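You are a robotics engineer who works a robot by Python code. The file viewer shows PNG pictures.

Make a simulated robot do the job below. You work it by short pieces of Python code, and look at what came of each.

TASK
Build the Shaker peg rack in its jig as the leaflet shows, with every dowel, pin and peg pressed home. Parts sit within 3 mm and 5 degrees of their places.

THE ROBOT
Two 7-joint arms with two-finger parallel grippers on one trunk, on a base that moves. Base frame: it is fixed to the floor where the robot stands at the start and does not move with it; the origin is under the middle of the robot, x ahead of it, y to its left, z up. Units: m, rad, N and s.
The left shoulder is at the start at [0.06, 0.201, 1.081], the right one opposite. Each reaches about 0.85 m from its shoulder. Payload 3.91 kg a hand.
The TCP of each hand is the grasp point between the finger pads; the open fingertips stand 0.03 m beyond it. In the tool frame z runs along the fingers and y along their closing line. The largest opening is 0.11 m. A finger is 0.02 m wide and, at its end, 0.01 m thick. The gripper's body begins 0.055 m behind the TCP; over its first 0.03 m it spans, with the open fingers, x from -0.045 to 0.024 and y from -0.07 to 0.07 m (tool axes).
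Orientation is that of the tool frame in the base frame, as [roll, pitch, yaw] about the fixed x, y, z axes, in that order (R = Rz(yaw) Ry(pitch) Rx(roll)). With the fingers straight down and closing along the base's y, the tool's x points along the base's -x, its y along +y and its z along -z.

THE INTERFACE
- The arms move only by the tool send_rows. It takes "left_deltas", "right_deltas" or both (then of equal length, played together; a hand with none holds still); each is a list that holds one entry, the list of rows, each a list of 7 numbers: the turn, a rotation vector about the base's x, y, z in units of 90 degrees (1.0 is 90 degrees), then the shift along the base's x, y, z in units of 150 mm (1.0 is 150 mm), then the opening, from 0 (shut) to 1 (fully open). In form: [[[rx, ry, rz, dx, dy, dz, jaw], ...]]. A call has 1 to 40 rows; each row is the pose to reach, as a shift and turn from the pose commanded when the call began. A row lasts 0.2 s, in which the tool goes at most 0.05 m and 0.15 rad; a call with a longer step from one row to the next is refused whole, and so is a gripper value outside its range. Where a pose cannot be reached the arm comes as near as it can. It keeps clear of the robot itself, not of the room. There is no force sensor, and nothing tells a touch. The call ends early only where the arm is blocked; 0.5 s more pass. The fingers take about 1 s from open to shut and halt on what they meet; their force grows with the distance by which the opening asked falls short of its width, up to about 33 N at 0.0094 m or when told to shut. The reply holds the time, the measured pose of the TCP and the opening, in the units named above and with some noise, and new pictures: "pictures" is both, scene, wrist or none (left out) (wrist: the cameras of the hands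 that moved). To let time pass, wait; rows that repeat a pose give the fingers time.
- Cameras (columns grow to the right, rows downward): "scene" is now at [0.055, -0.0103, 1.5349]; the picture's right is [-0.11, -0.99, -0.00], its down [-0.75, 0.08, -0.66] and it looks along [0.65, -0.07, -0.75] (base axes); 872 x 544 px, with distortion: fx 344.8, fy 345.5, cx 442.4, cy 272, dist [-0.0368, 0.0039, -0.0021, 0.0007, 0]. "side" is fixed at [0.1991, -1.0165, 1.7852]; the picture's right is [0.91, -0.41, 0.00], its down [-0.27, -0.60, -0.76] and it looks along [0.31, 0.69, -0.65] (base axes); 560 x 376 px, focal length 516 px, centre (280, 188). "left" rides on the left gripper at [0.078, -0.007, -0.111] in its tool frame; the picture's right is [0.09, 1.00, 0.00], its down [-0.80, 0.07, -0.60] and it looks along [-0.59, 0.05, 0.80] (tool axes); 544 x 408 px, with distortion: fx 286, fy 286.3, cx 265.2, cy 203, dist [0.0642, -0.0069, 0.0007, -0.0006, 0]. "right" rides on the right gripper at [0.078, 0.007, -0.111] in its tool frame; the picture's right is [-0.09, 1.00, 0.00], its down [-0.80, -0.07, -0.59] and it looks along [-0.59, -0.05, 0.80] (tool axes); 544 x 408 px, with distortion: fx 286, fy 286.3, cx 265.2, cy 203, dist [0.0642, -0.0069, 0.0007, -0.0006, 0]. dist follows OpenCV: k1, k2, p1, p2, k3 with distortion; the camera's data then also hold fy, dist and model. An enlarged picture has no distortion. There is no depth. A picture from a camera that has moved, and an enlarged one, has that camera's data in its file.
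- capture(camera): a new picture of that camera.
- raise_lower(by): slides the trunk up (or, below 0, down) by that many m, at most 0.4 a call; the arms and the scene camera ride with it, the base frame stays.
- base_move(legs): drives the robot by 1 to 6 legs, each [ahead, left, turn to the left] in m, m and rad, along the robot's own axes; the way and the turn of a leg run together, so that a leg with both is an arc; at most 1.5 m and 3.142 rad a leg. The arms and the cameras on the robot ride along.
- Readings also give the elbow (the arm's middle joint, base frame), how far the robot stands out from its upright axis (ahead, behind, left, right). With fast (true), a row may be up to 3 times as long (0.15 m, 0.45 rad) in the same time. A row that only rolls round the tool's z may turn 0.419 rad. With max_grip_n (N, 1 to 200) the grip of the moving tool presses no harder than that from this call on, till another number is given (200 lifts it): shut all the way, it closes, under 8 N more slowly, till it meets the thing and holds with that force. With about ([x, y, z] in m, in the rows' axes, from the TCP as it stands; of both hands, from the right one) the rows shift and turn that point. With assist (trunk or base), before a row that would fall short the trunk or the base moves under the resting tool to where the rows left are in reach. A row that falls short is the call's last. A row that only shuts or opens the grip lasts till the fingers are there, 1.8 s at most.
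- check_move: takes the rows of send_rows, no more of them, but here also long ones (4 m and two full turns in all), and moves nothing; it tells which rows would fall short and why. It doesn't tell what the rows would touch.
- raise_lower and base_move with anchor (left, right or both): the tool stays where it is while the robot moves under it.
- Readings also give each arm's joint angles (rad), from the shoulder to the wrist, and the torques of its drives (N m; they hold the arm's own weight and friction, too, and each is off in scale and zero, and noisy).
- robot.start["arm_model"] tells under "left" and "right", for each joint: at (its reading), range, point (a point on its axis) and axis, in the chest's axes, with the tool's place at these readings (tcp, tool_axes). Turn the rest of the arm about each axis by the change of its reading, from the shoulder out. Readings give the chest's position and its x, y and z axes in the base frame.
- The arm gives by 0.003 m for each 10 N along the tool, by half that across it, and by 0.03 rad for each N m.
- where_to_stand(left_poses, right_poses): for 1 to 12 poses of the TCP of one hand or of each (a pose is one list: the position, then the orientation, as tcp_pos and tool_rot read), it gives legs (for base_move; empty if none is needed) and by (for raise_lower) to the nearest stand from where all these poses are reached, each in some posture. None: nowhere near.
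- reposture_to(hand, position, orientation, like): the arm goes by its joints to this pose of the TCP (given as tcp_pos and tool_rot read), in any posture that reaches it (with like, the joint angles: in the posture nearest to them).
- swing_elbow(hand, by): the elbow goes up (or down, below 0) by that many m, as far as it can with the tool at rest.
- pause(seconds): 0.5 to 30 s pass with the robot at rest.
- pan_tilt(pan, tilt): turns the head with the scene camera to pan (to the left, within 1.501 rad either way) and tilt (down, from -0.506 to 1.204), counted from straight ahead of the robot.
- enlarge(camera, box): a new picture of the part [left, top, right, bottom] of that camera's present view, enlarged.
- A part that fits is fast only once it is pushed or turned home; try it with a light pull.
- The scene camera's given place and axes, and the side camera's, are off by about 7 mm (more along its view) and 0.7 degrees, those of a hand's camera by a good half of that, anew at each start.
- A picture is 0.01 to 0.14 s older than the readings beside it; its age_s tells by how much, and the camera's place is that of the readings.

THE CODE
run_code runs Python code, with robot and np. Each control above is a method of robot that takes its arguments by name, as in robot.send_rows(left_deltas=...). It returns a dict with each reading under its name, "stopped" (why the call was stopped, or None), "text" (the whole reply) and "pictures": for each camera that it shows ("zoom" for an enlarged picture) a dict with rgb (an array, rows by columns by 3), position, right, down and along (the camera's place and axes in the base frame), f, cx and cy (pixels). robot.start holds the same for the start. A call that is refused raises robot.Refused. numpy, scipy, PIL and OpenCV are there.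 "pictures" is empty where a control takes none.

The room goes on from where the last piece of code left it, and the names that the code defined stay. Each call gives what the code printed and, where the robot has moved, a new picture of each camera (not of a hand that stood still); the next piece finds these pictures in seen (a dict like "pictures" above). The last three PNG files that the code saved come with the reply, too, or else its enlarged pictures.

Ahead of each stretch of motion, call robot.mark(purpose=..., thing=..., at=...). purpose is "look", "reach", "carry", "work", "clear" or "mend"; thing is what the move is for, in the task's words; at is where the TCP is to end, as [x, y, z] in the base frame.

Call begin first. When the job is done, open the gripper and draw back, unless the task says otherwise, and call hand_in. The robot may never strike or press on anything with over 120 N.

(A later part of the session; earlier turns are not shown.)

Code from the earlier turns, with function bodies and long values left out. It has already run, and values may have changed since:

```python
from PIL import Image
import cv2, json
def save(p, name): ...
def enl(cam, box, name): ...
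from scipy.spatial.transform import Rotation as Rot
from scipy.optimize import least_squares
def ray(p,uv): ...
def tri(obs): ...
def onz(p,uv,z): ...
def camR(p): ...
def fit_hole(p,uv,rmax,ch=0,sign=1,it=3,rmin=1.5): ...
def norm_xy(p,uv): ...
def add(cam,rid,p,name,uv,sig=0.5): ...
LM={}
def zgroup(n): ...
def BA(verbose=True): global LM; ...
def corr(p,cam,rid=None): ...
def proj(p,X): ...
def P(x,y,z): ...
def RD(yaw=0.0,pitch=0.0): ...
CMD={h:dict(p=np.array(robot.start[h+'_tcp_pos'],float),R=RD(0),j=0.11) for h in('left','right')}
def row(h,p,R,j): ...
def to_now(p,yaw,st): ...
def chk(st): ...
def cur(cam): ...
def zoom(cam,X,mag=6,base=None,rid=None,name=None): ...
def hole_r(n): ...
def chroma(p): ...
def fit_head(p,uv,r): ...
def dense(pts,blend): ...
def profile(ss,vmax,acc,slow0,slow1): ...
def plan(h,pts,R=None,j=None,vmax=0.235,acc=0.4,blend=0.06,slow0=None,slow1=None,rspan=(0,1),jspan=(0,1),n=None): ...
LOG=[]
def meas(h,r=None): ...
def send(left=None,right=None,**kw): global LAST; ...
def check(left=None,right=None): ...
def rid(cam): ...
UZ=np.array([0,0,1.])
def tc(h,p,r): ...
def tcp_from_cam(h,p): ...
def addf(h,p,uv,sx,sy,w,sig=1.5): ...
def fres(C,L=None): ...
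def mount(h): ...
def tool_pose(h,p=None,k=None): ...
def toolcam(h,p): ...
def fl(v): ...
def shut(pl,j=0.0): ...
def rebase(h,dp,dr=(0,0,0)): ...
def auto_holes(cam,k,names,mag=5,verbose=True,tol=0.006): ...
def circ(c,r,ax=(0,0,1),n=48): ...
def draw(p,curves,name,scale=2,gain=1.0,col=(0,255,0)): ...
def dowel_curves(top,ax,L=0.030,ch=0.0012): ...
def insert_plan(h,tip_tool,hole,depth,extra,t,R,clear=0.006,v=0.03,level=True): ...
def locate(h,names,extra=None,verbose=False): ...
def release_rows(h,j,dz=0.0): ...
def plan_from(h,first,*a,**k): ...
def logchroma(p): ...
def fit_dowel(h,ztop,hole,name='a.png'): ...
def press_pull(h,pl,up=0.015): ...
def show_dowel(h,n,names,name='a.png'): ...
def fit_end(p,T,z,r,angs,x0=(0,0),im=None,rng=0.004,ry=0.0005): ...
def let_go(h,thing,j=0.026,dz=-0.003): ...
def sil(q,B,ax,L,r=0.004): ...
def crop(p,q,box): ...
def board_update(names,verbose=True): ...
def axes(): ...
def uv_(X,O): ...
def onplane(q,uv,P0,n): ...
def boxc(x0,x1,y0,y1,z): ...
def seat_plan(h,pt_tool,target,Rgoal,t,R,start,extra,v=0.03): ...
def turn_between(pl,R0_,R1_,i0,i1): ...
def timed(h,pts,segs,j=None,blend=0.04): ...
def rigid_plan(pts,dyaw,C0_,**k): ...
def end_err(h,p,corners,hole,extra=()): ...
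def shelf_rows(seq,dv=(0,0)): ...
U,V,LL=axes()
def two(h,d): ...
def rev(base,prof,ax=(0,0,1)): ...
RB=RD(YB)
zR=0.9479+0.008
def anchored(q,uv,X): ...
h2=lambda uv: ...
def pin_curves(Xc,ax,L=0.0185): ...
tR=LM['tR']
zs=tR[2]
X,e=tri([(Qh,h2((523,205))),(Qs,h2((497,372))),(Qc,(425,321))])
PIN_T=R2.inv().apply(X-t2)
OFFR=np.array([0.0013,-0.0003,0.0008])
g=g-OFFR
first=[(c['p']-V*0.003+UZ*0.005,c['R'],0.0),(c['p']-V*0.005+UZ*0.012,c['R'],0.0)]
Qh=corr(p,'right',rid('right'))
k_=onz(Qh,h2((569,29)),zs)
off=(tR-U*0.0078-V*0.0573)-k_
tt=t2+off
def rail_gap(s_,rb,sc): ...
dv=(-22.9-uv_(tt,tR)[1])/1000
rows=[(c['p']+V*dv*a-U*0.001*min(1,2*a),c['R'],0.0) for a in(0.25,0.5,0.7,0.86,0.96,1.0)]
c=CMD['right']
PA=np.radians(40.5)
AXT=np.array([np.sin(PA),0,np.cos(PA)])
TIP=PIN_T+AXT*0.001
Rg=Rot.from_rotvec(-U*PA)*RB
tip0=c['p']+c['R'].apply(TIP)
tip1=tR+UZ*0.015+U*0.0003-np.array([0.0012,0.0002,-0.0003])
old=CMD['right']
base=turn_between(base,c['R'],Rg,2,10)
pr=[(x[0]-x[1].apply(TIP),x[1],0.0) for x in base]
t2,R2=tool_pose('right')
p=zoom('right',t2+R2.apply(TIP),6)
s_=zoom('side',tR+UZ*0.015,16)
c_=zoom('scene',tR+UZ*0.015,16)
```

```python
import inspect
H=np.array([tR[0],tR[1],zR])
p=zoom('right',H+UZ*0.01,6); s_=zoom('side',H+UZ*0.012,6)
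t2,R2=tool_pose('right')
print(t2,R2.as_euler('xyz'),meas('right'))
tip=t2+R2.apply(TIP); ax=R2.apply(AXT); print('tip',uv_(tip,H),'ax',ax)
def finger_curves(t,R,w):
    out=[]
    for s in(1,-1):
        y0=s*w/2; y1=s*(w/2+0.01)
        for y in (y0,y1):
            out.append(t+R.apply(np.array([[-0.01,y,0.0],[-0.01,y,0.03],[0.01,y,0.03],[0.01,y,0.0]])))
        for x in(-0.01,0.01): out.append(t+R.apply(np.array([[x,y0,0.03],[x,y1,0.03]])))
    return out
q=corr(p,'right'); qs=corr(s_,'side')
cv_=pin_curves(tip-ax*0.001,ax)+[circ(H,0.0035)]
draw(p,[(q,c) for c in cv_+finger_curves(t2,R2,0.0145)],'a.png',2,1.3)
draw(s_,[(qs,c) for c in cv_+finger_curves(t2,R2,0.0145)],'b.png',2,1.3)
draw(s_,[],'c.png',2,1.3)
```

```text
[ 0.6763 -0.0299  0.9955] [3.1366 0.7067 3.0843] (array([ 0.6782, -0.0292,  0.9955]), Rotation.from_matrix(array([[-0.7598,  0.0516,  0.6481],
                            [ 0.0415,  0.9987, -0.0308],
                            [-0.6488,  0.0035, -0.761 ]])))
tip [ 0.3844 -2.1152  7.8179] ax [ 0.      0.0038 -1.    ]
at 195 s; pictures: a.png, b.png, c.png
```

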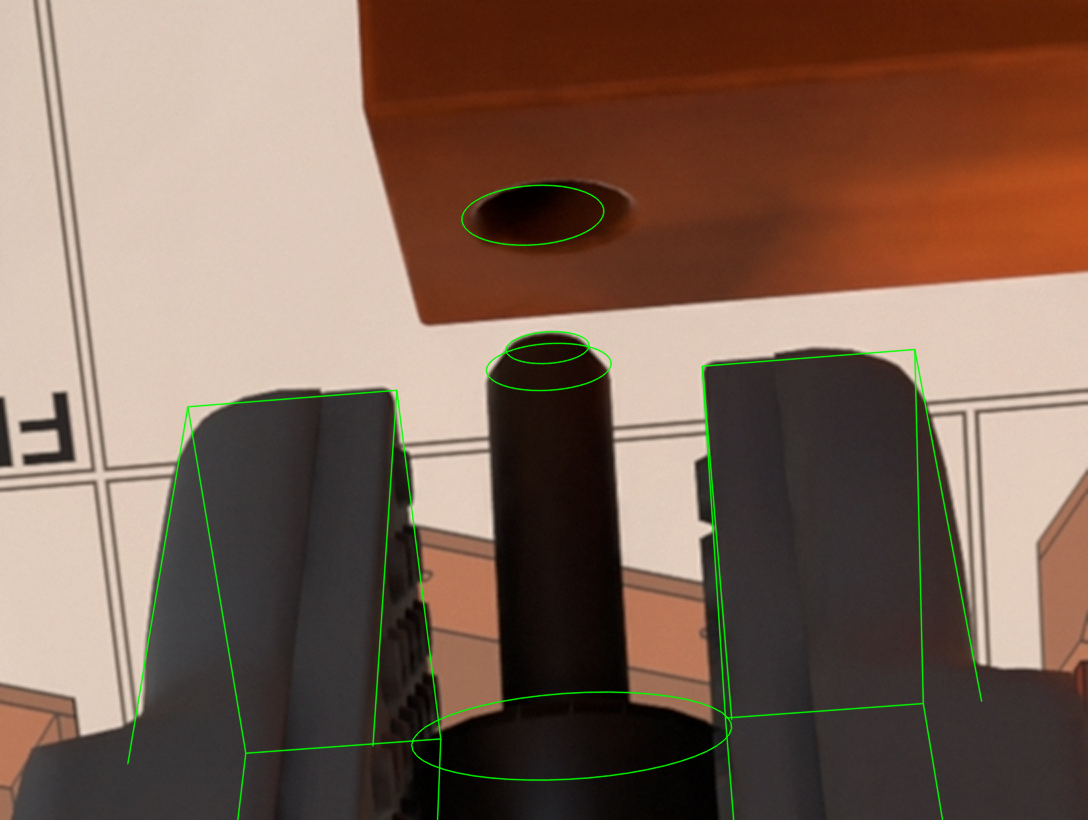

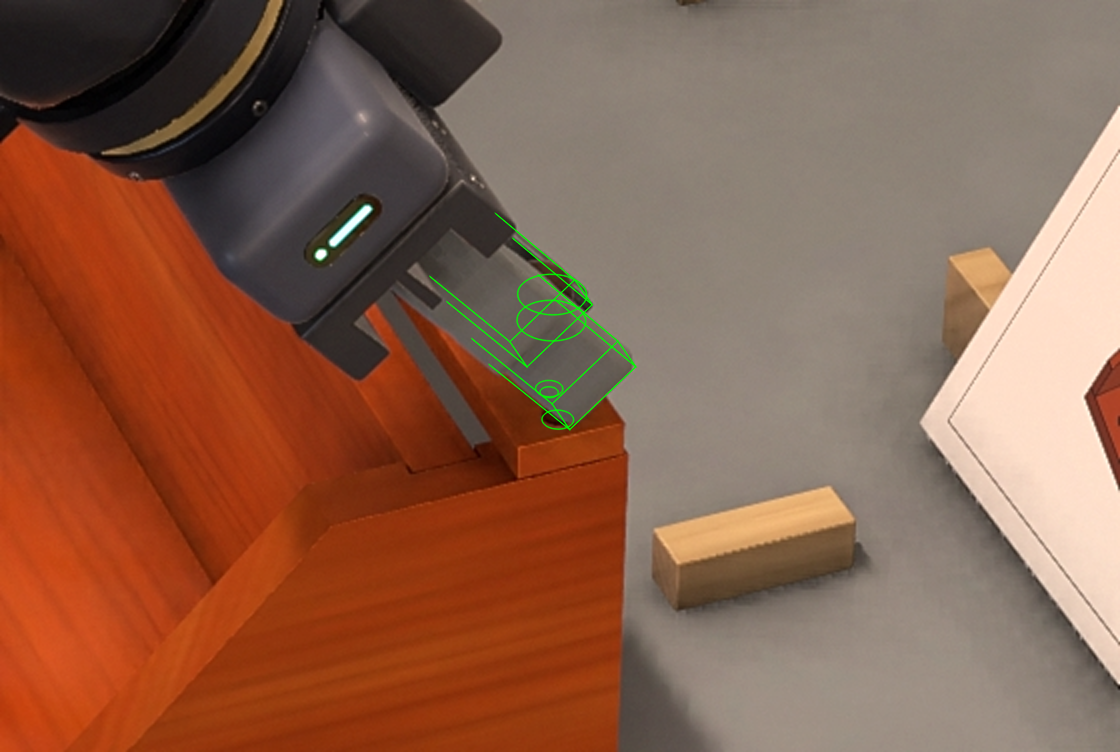

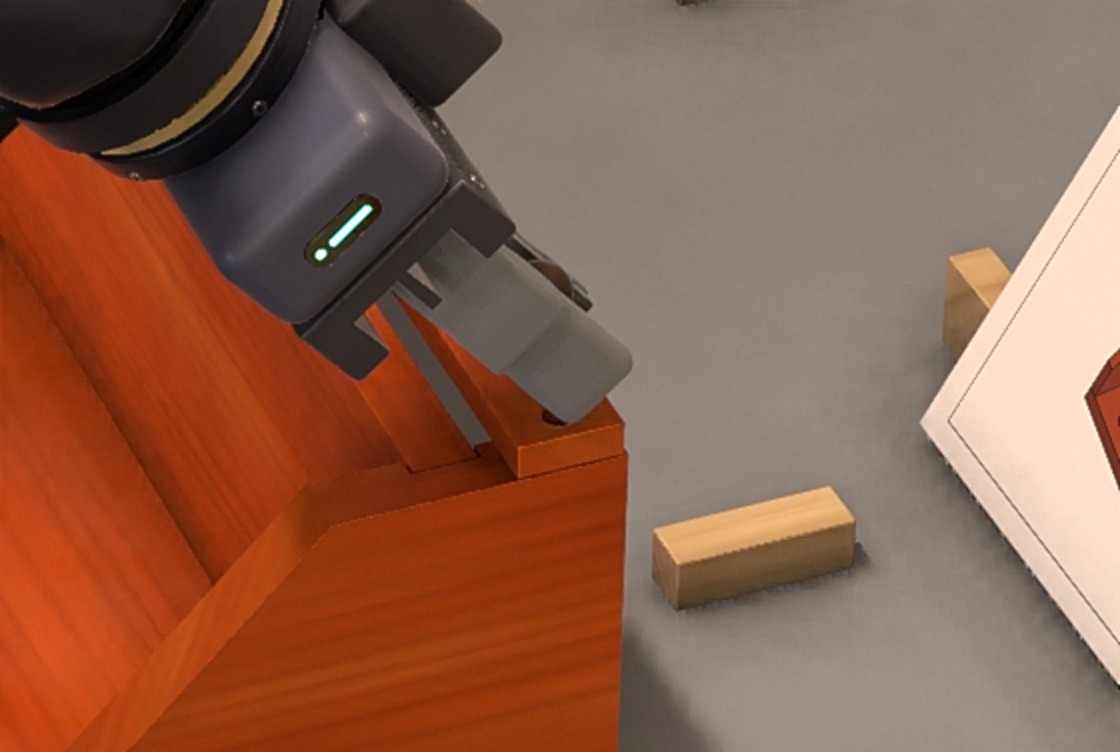

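```python
HL=np.array([LM['tL'][0],LM['tL'][1],zR])
a=zoom('side',HL+UZ*0.006,12); b=zoom('side',tip+UZ*0.026,12); c=zoom('scene',HL+UZ*0.006,12); d=zoom('left',HL+UZ*0.006,6)
ims=[cv2.resize(np.clip(x['rgb']*1.4,0,255).astype(np.uint8),(560,376),interpolation=cv2.INTER_CUBIC) for x in (a,b,c,d)]
Image.fromarray(np.vstack([np.hstack(ims[:2]),np.hstack(ims[2:])])).save('a.png')
prof=[(0,0.0075),(0.004,0.0075),(0.008,0.0075),(0.011,0.006),(0.013,0.003)]
draw(a,[(corr(a,'side'),x) for x in rev(HL,prof)],'b.png',2,1.4)
draw(b,[(corr(b,'side'),x) for x in rev(tip-ax*0.020,prof,-ax)],'c.png',2,1.4)
```

```text
at 195 s; pictures: a.png, b.png, c.png
```

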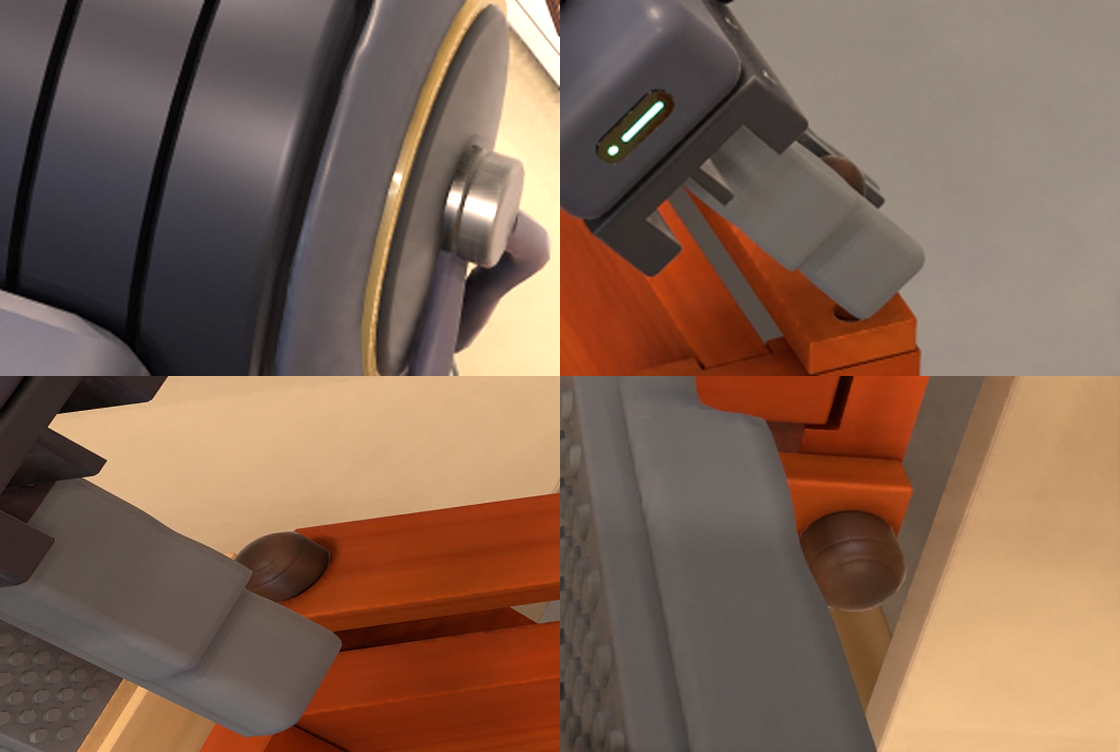

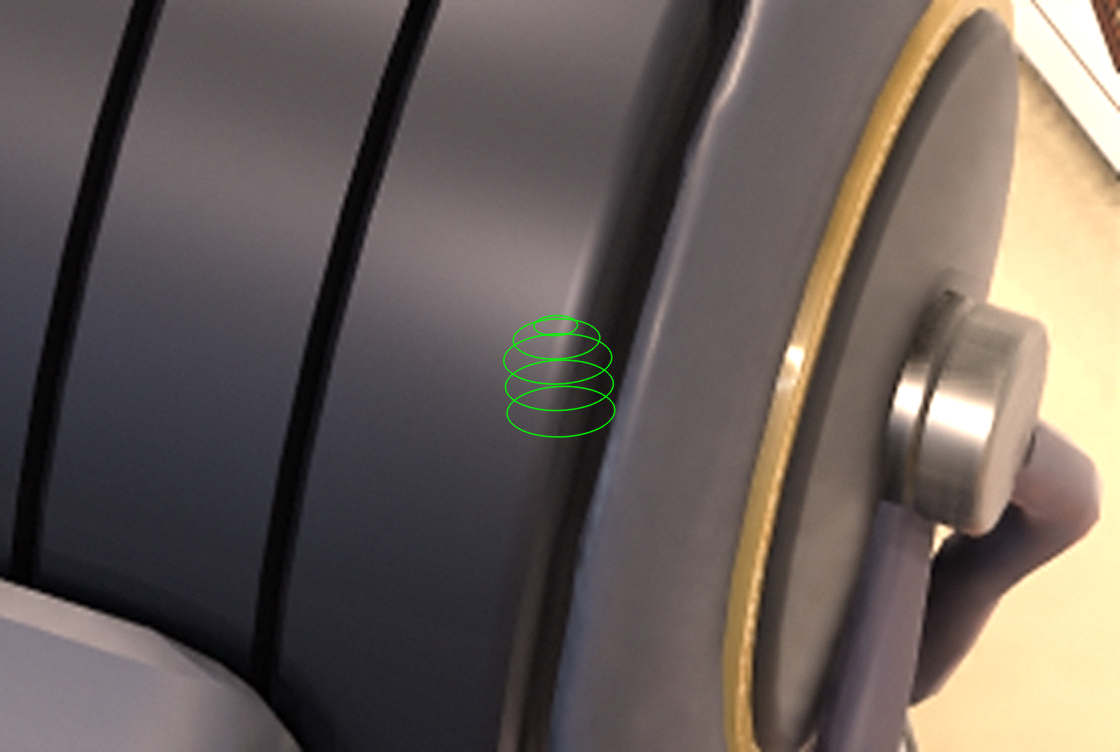

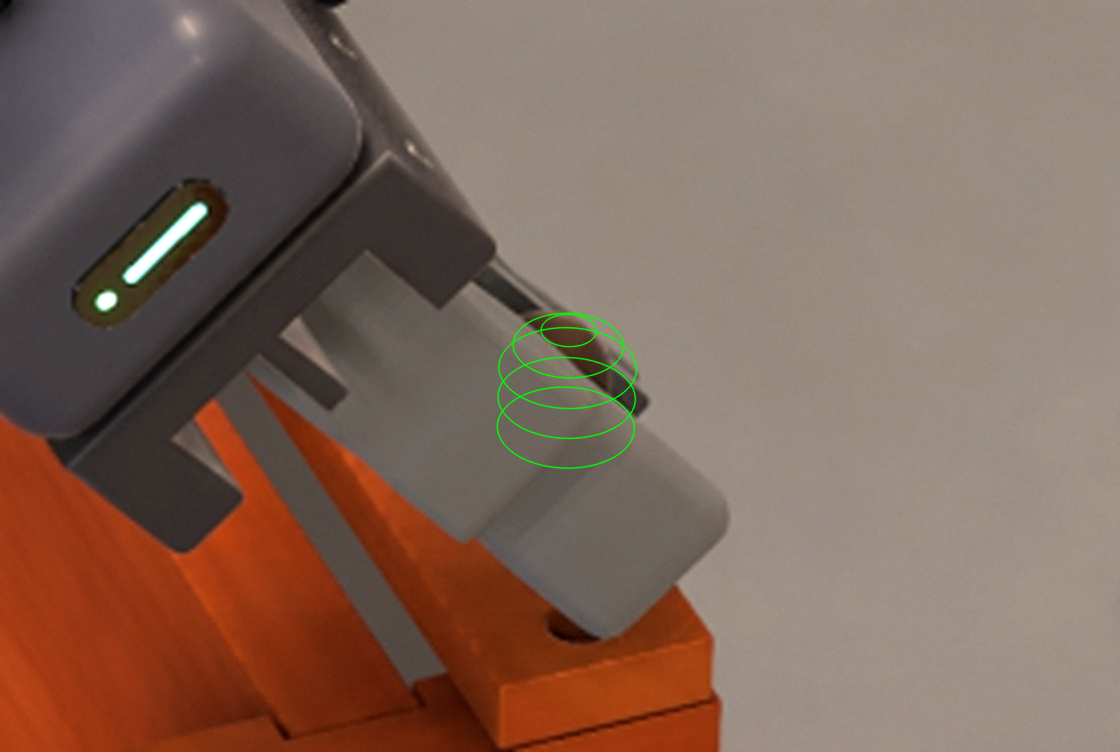

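```python
tl,Rl=tool_pose('left')
prof=[(0,0.007),(0.004,0.007),(0.008,0.007),(0.011,0.0055),(0.0128,0.002)]
c=zoom('scene',HL+UZ*0.006,24); d=zoom('left',HL+UZ*0.006,12)
draw(c,[(corr(c,'scene'),x) for x in rev(HL,prof)],'a.png',1,1.6)
draw(d,[(corr(d,'left'),x) for x in rev(HL,prof)],'b.png',2,1.6)
e=zoom('right',tip-ax*0.018,4)
draw(e,[],'c.png',2,3.5)
```

```text
at 195 s; pictures: a.png, b.png, c.png
```

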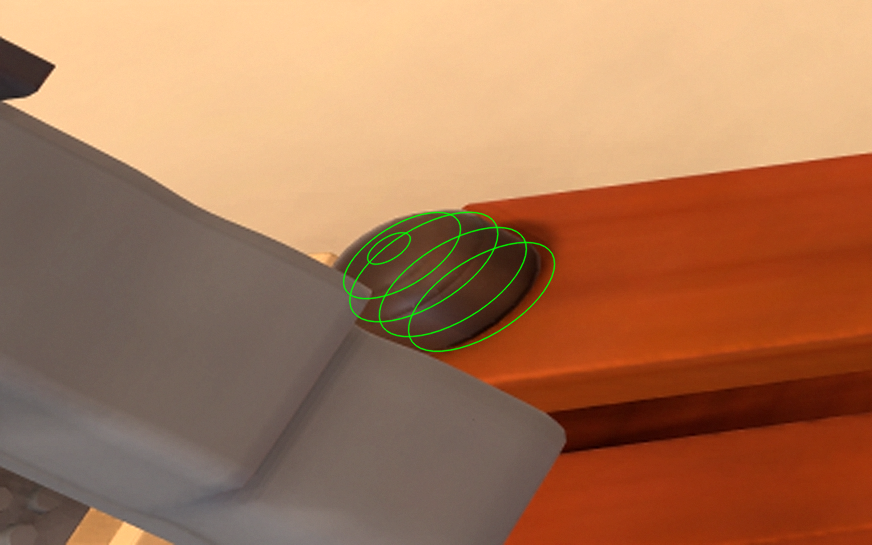

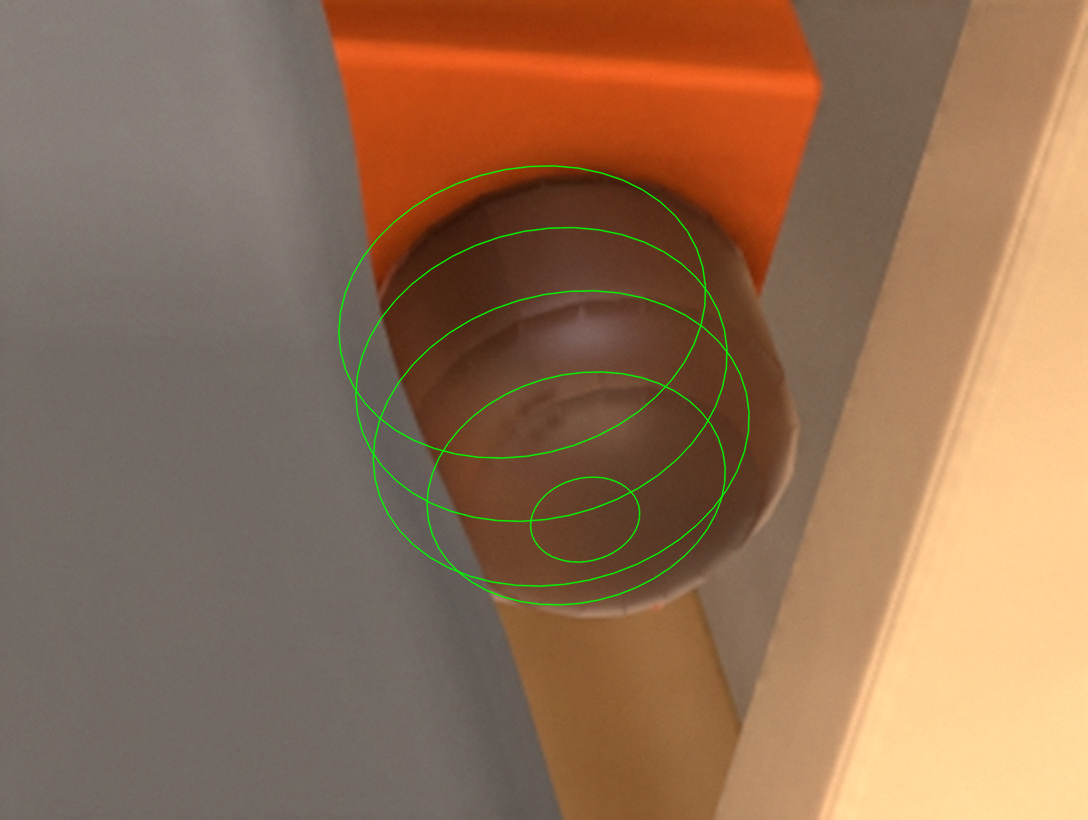

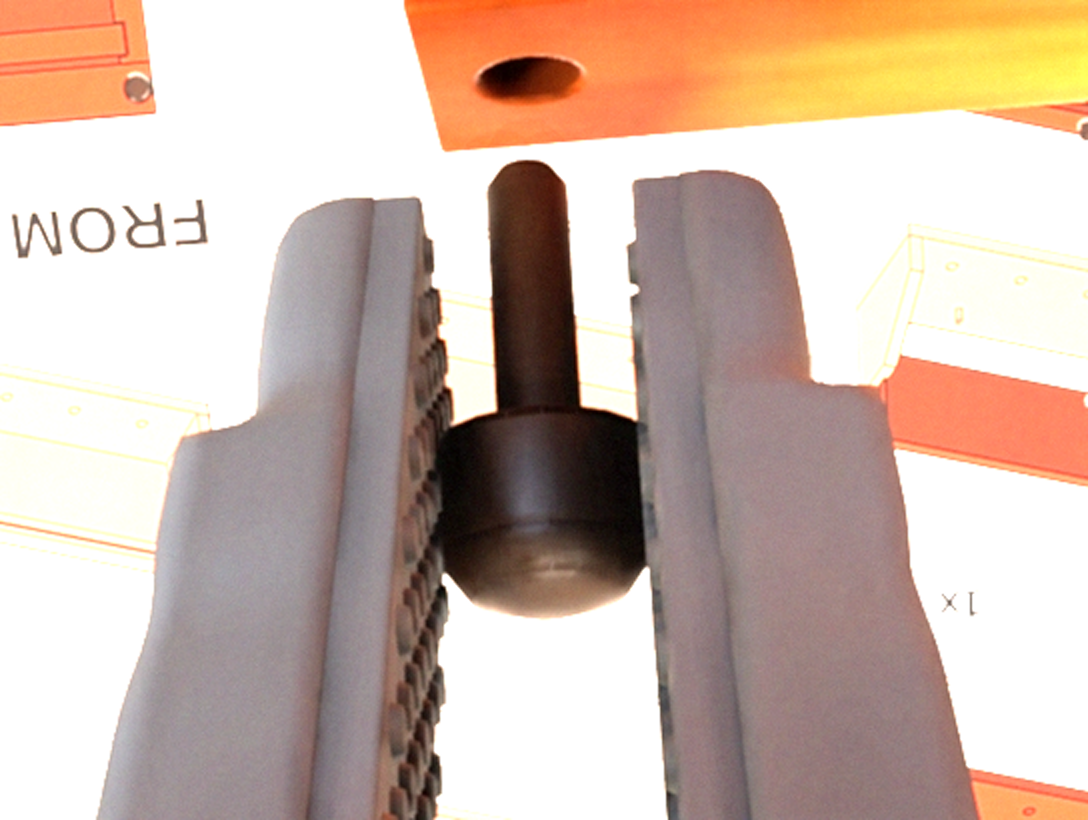

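```python
from scipy.spatial import ConvexHull
def dcurve(q,C,uvs):
    P=proj(q,C); out=[]
    for uv in uvs:
        A=P[:-1];B=P[1:]; d=B-A; t=np.clip(((uv-A)*d).sum(1)/((d*d).sum(1)+1e-12),0,1); out.append(np.linalg.norm(A+d*t[:,None]-uv,axis=1).min())
    return np.array(out)
def dhull(q,Cs,uvs):
    P=proj(q,np.vstack(Cs)); E=ConvexHull(P).equations
    return np.array([(E[:,:2]@uv+E[:,2]).max() for uv in uvs])
A2=lambda l:np.array([h2(x) for x in l])
qd=corr(d,'left')
r0=A2([(385,292),(430,232),(490,195),(545,180),(600,178),(660,190),(705,212),(745,255)])
r1=A2([(420,410),(445,372),(480,340),(530,312),(580,302),(635,300),(690,312),(797,430),(790,470)])
r2=A2([(548,403),(600,389),(645,386),(690,395)])
rs=A2([(500,601),(560,613),(625,612),(665,604),(705,578),(750,538),(778,360)])
def f(x):
    B=HL+np.array([x[0],x[1],0])/1000; C=[circ(B,x[2]/1000,n=200),circ(B+UZ*x[3]/1000,x[2]/1000,n=200),circ(B+UZ*x[4]/1000,x[5]/1000,n=200)]
    return np.r_[dcurve(qd,C[0],r0),dcurve(qd,C[1],r1),dcurve(qd,C[2],r2),dhull(qd,C,rs)]
s=least_squares(f,[0,1.5,7.5,8,11,5.5],diff_step=1e-3); print(s.x.round(2),s.fun.round(1))
HP=s.x.copy()
```

```text
[ 0.91  1.64  7.43  7.75 10.51  5.48] [ 1.9  0.   0.7  0.3  0.2  0.2  0.8  2.1  1.1  0.2  1.3  2.2  0.2  0.9  2.4  0.3  0.8  0.8  0.4  0.2  0.1  0.8 -0.1 -0.5  1.2 -0.6  0.1 -0.5]
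at 195 s; pictures: none, as the robot has not moved
```

```python
qe=toolcam('right',e); qb=corr(b,'side')
e_t=A2([(526,160),(505,166),(547,165),(488,190),(566,188),(497,408),(580,403)])
e_0=A2([(452,427),(478,416),(500,410),(540,406),(580,407),(610,411),(636,421)])
e_1=A2([(460,537),(480,529),(510,522),(545,519),(590,521),(615,526),(640,535)])
e_s=A2([(445,573),(468,598),(500,611),(548,617),(595,609),(625,591),(645,568)])
b_s=A2([(530,311),(560,309),(585,322),(600,342),(610,370),(611,385)])
def pinmodel(x,L):
    T=np.array(x[:3])/1000; a=Rot.from_rotvec([x[4],0,0]).apply([np.sin(x[3]),0,np.cos(x[3])])
    sh=[circ(T,0.002,a,200),circ(T-a*0.0015,0.003,a,200),circ(T-a*L,0.003,a,200)]
    B=T-a*L; hd=[circ(B,0.0075,a,200),circ(B-a*0.0078,0.0075,a,200),circ(B-a*0.0105,0.0055,a,200),circ(B-a*0.0118,0.001,a,200)]
    return T,a,sh,hd
def fitpin(useside,L=None):
    def f(x):
        T,a,sh,hd=pinmodel(x,x[5]/1000 if L is None else L)
        r=np.r_[dhull(qe,sh,e_t),dcurve(qe,hd[0],e_0),dcurve(qe,hd[1],e_1),dhull(qe,hd,e_s),x[1]/0.3]
        if useside: r=np.r_[r,dhull(qb,[t2+R2.apply(c_) for c_ in hd],b_s)/2]
        return r
    s=least_squares(f,[9.8,-0.1,33.4,PA,0.01,20],diff_step=1e-4); T,a,sh,hd=pinmodel(s.x,s.x[5]/1000 if L is None else L)
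    print(useside,L,s.x.round(3),'tip',uv_(t2+R2.apply(T),H).round(1),'ax',R2.apply(a).round(3),'cost %.1f'%s.cost)
    return s,T,a,sh,hd
fitpin(False); fitpin(False,0.020); fitpin(True,0.020); s,T,a_,sh,hd=fitpin(True); print(s.fun.round(1))
draw(e,[(qe,c_) for c_ in sh+hd],'a.png',2,3); draw(b,[(qb,t2+R2.apply(c_)) for c_ in sh+hd]+[(qb,circ(H+U*0.001,0.0037))],'b.png',2,1.6)
```

```text
False None [ 9.75  -0.06  32.605  0.625 -0.01  20.635] tip [ 0.4 -2.6  8.5] ax [ 0.082  0.007 -0.997] cost 7.7
False 0.02 [10.709  0.017 30.662  0.645 -0.011 20.   ] tip [ 0.5 -4.5  9.3] ax [ 0.062  0.009 -0.998] cost 10.2
True 0.02 [10.278 -0.006 31.362  0.65  -0.011 20.   ] tip [ 0.5 -3.8  9.1] ax [ 0.057  0.009 -0.998] cost 17.6
True None [ 9.84  -0.049 32.418  0.623 -0.009 20.622] tip [ 0.4 -2.7  8.6] ax [ 0.084  0.007 -0.996] cost 11.8
[ 0.7  0.4 -0.2 -0.5 -1.3 -1.2 -0.7  0.4  0.1  0.6  0.4  0.3  0.7  0.5  0.6  0.1  0.6  0.5  0.2  1.   1.7 -0.3 -0.9 -0.8  0.9  0.4 -1.5  0.2 -0.2
  1.4  1.9  1.3 -0.3 -0.5 -0.4]
at 195 s; pictures: a.png, b.png
```

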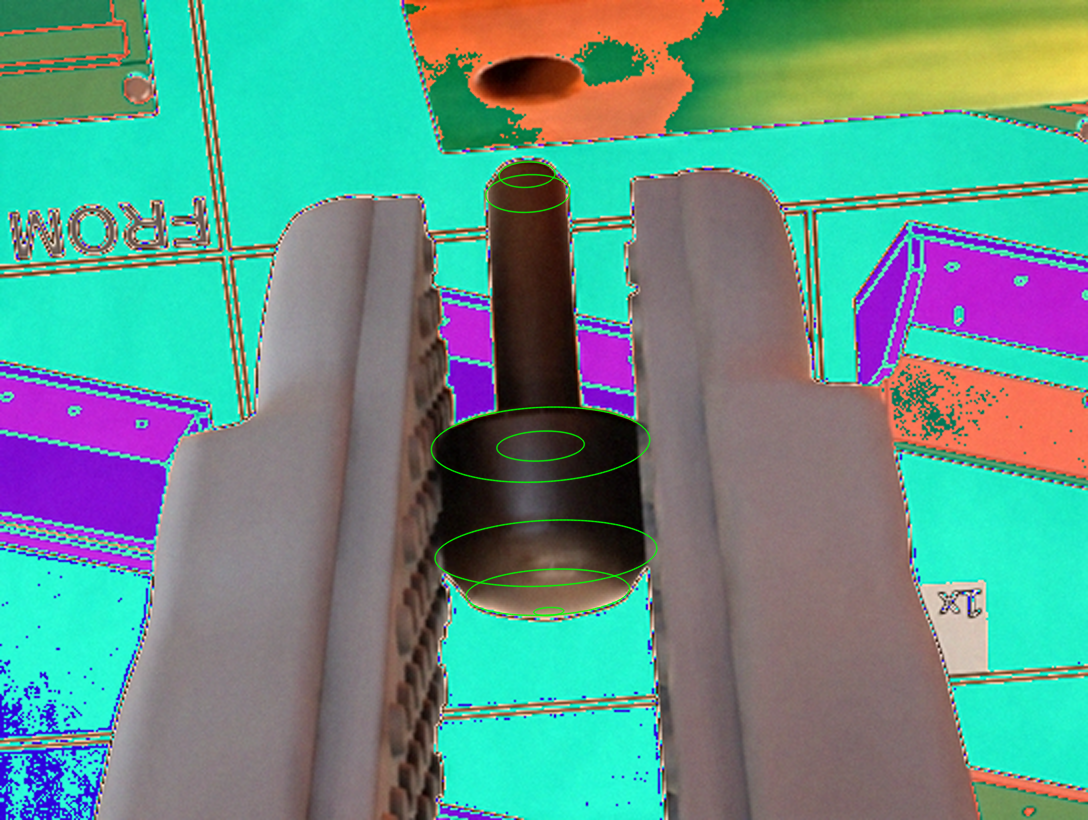

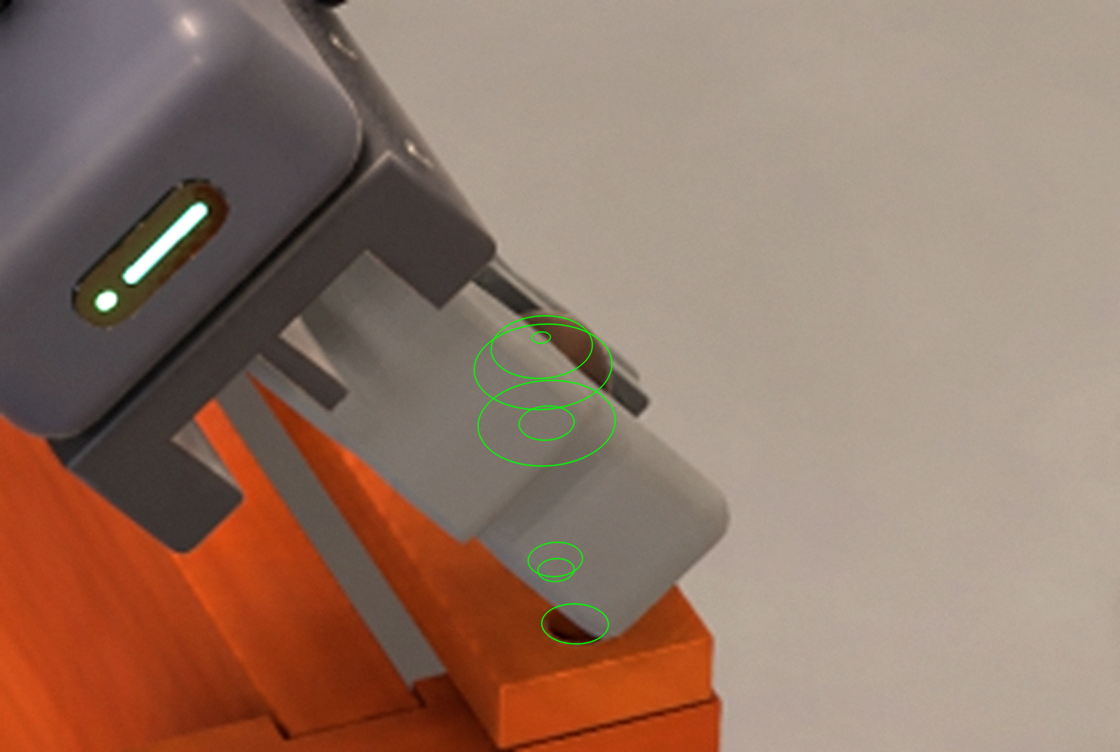

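```python
TIP=T.copy(); AXT=a_.copy(); PINC=sh+hd
c=CMD['right']; goal=c['p']+V*0.003+U*0.0004-UZ*0.0072
robot.mark(purpose="mend",thing="right pin",at=fl(goal))
send(right=plan('right',[goal],vmax=0.03,acc=0.1))
def pinlook(names=('a.png','b.png')):
    global t3,R3,p,s_
    p=zoom('right',H+UZ*0.004,6); s_=zoom('side',H+UZ*0.018,12); t3,R3=tool_pose('right')
    print('tip cam',uv_(t3+R3.apply(TIP),H).round(1)); tm,Rm=meas('right'); print('tip read',uv_(tm+Rm.apply(TIP),H).round(1))
    q=corr(p,'right'); qs=corr(s_,'side')
    draw(p,[(toolcam('right',p),c_) for c_ in PINC[:2]]+[(q,circ(H+U*0.001,0.0037))],names[0],2,1.5)
    draw(s_,[(qs,t3+R3.apply(c_)) for c_ in PINC]+[(qs,circ(H+U*0.001,0.0037))]+[(qs,x) for x in finger_curves(t3,R3,0.0145)],names[1],2,1.6)
pinlook()
```

```text
right t 195.7 at [ 0.6799 -0.0295  0.9887] meas-cmd mm [-0.4  0.4  0.7] rot mrad [ 2.  1. -2.] w 0.0132
tip cam [ 0.9 -0.1  1.7]
tip read [0.9 0.8 1.7]
at 196 s; pictures: scene, right, side, a.png, b.png
```

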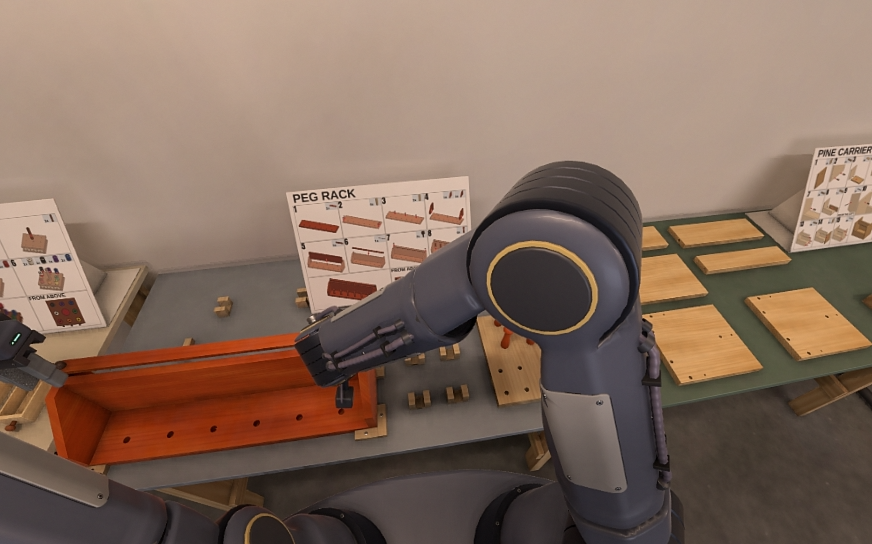

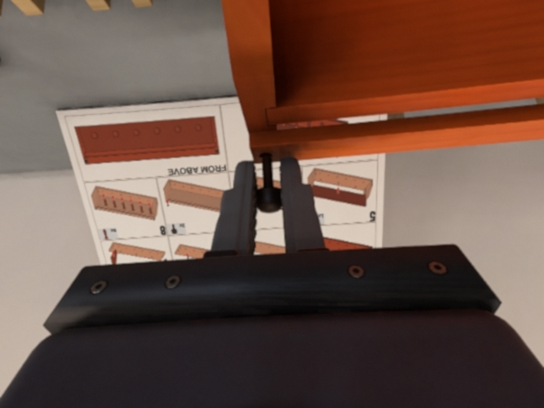

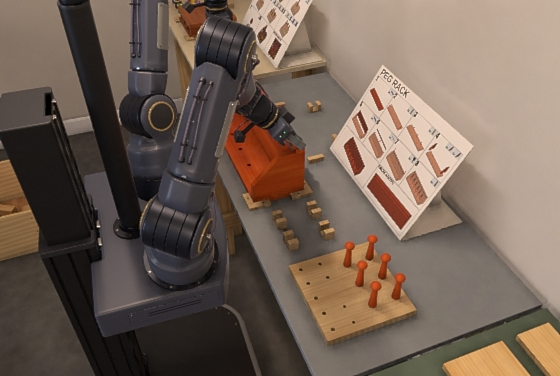

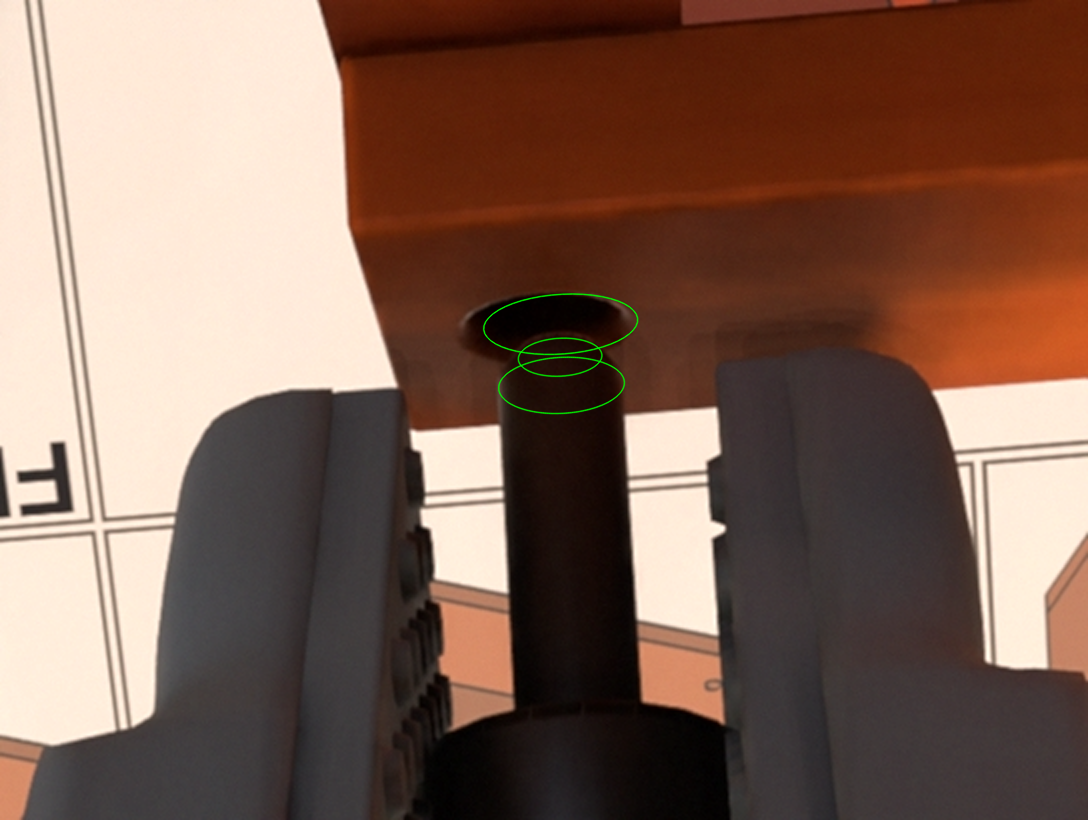

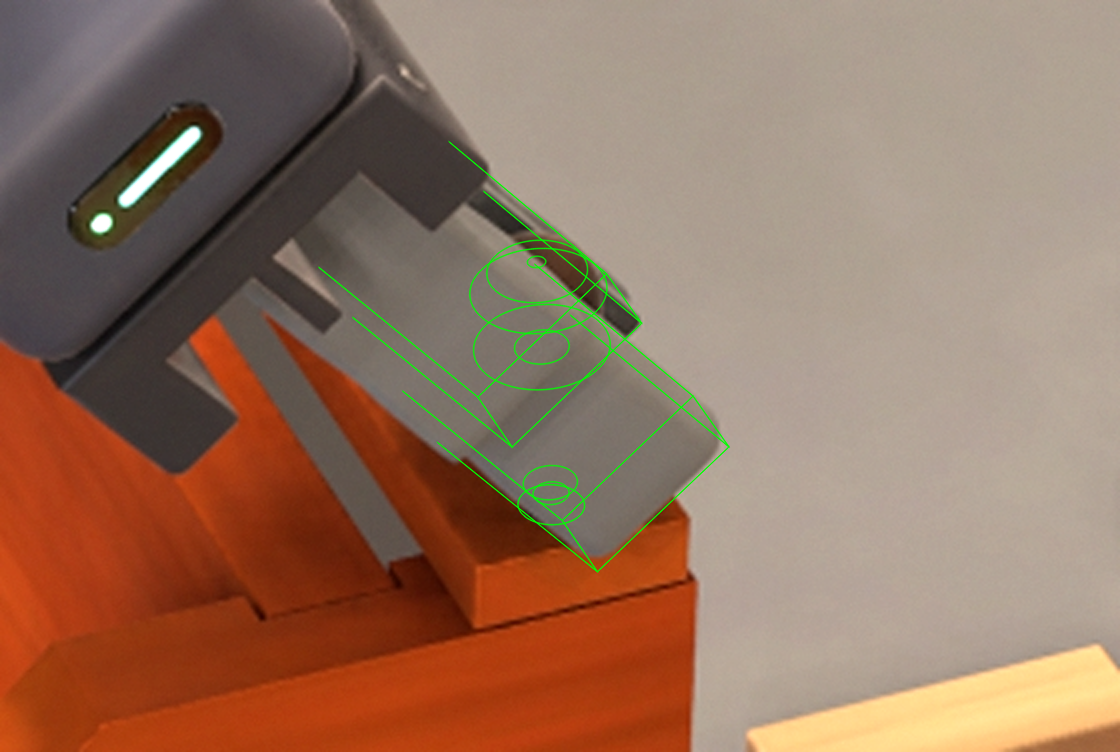

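```python
c=CMD['right']; goal=c['p']-U*0.0007+V*0.0003-UZ*0.0045
robot.mark(purpose="mend",thing="right pin",at=fl(goal))
send(right=plan('right',[c['p']-U*0.0007+V*0.0003-UZ*0.0012,goal],vmax=0.015,acc=0.06,blend=0.001))
pinlook()
```

```text
right t 196.4 at [ 0.6803 -0.0304  0.9869] meas-cmd mm [-0.2  0.2  3.4] rot mrad [ 4. -3. -1.] w 0.0132
tip cam [ 0.4  0.  -0.9]
tip read [0.1 1.3 0. ]
at 196 s; pictures: scene, side, a.png, b.png
```

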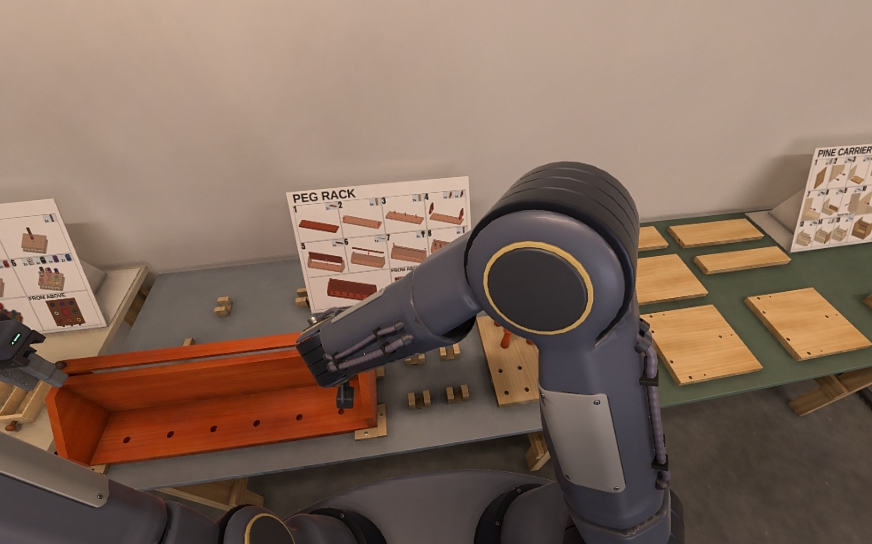

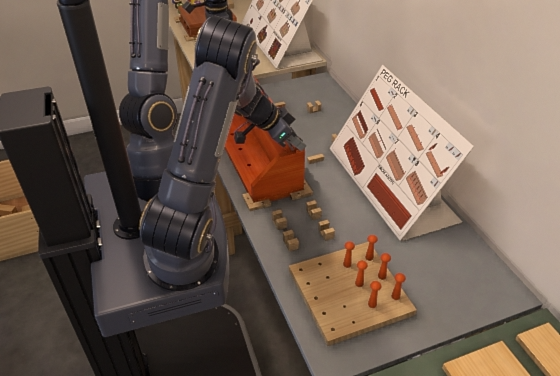

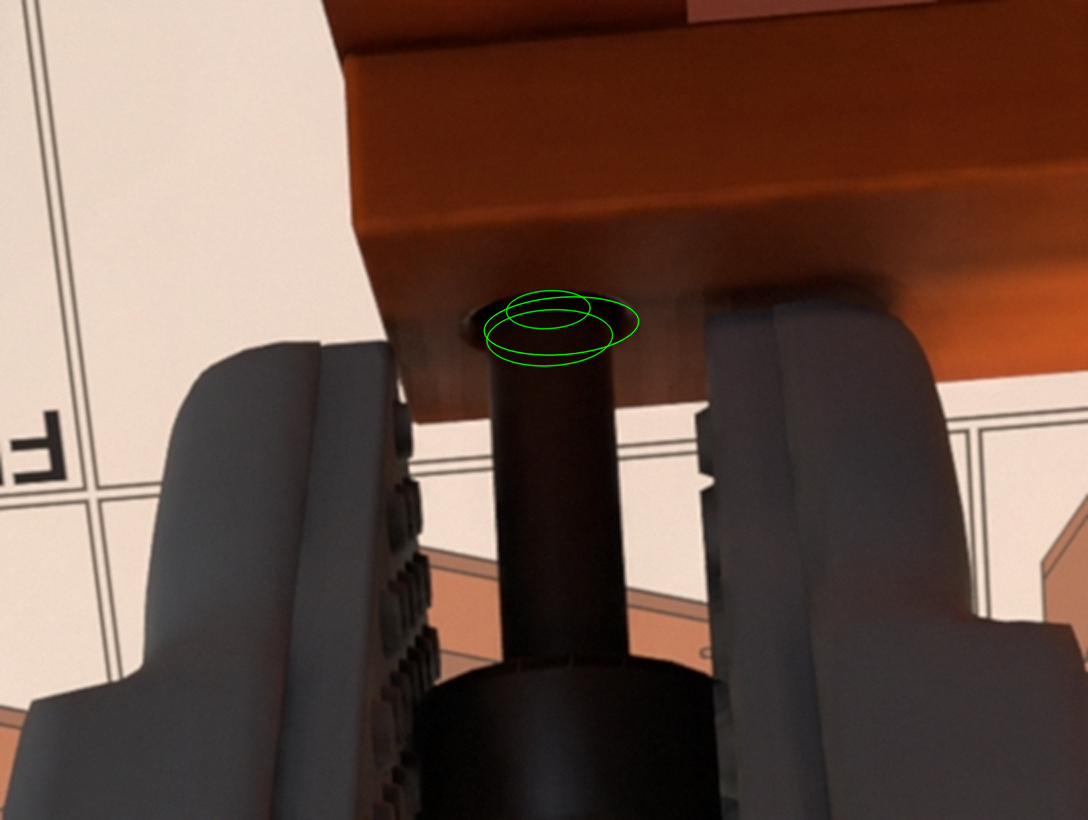

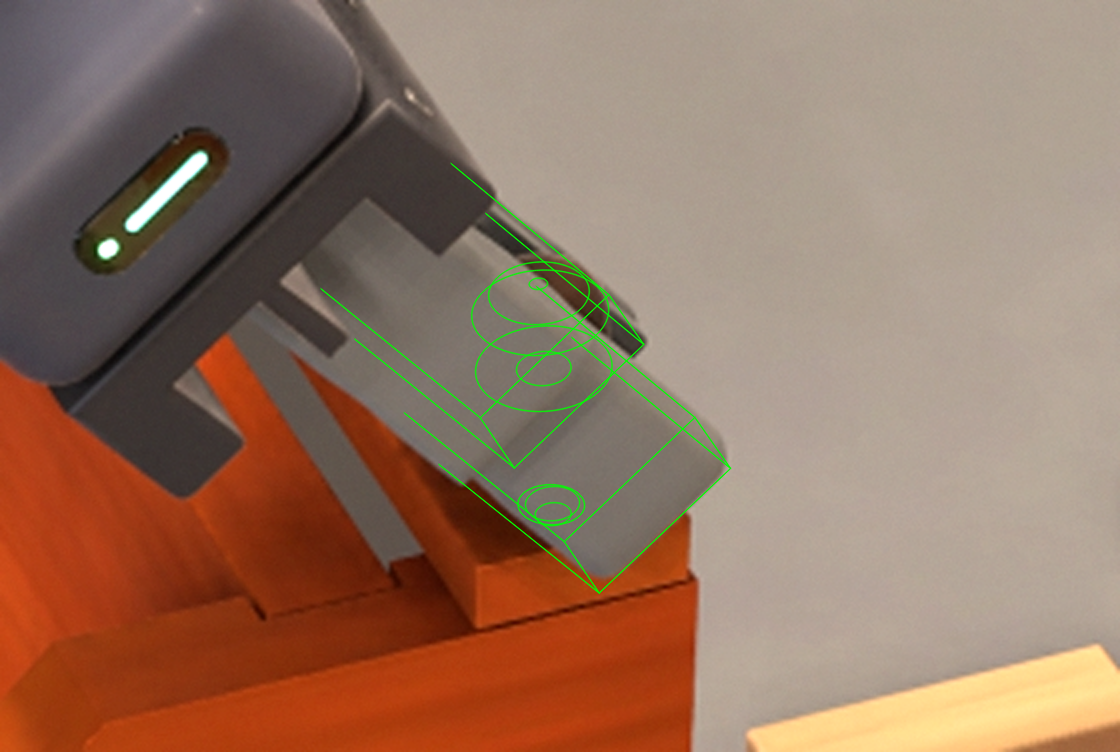

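```python
ims=[]
for i in range(6):
    z_=robot.enlarge(camera='right',box=[243,134,311,185]); ims.append(z_['pictures']['zoom']['rgb'].astype(float))
m=np.mean(ims,0); im=np.clip(255*(m/120)**0.7,0,255).astype(np.uint8)
Image.fromarray(cv2.resize(im,None,fx=2,fy=2,interpolation=cv2.INTER_CUBIC)).save('a.png')
print([ (r['t'],np.round(r['right_joint torques'],2).tolist()) for r in LOG[-3:]])
```

```text
[(195.0, [-2.97, -12.27, 0.87, -5.42, -0.38, 0.37, 0.06]), (195.7, [-3.12, -12.78, 0.54, -4.95, -0.52, 0.24, 0.12]), (196.4, [-2.77, -10.59, 0.14, -4.33, -0.23, 0.05, 0.14])]
at 196 s; pictures: a.png
```

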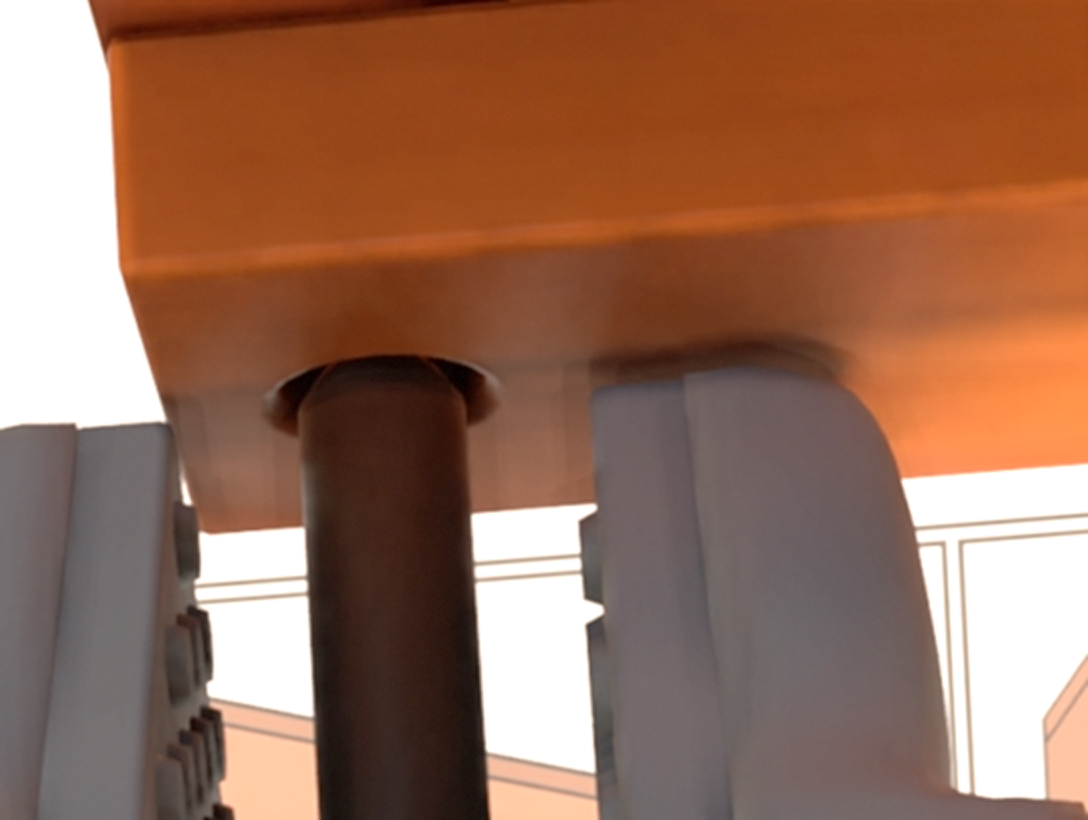

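```python
c=CMD['right']; goal=c['p']+UZ*0.0012
robot.mark(purpose="mend",thing="right pin",at=fl(goal))
send(right=[(goal,c['R'],c['j']),(goal,c['R'],0.0195)])
pinlook()
```

```text
right t 197.3 at [ 0.6809 -0.0292  0.9864] meas-cmd mm [0.4 1.4 1.7] rot mrad [ 2. -5. -2.] w 0.0194
tip cam [ 1.4  0.1 -0. ]
tip read [ 1.3  1.9 -0.5]
at 197 s; pictures: scene, right, side, a.png, b.png
```

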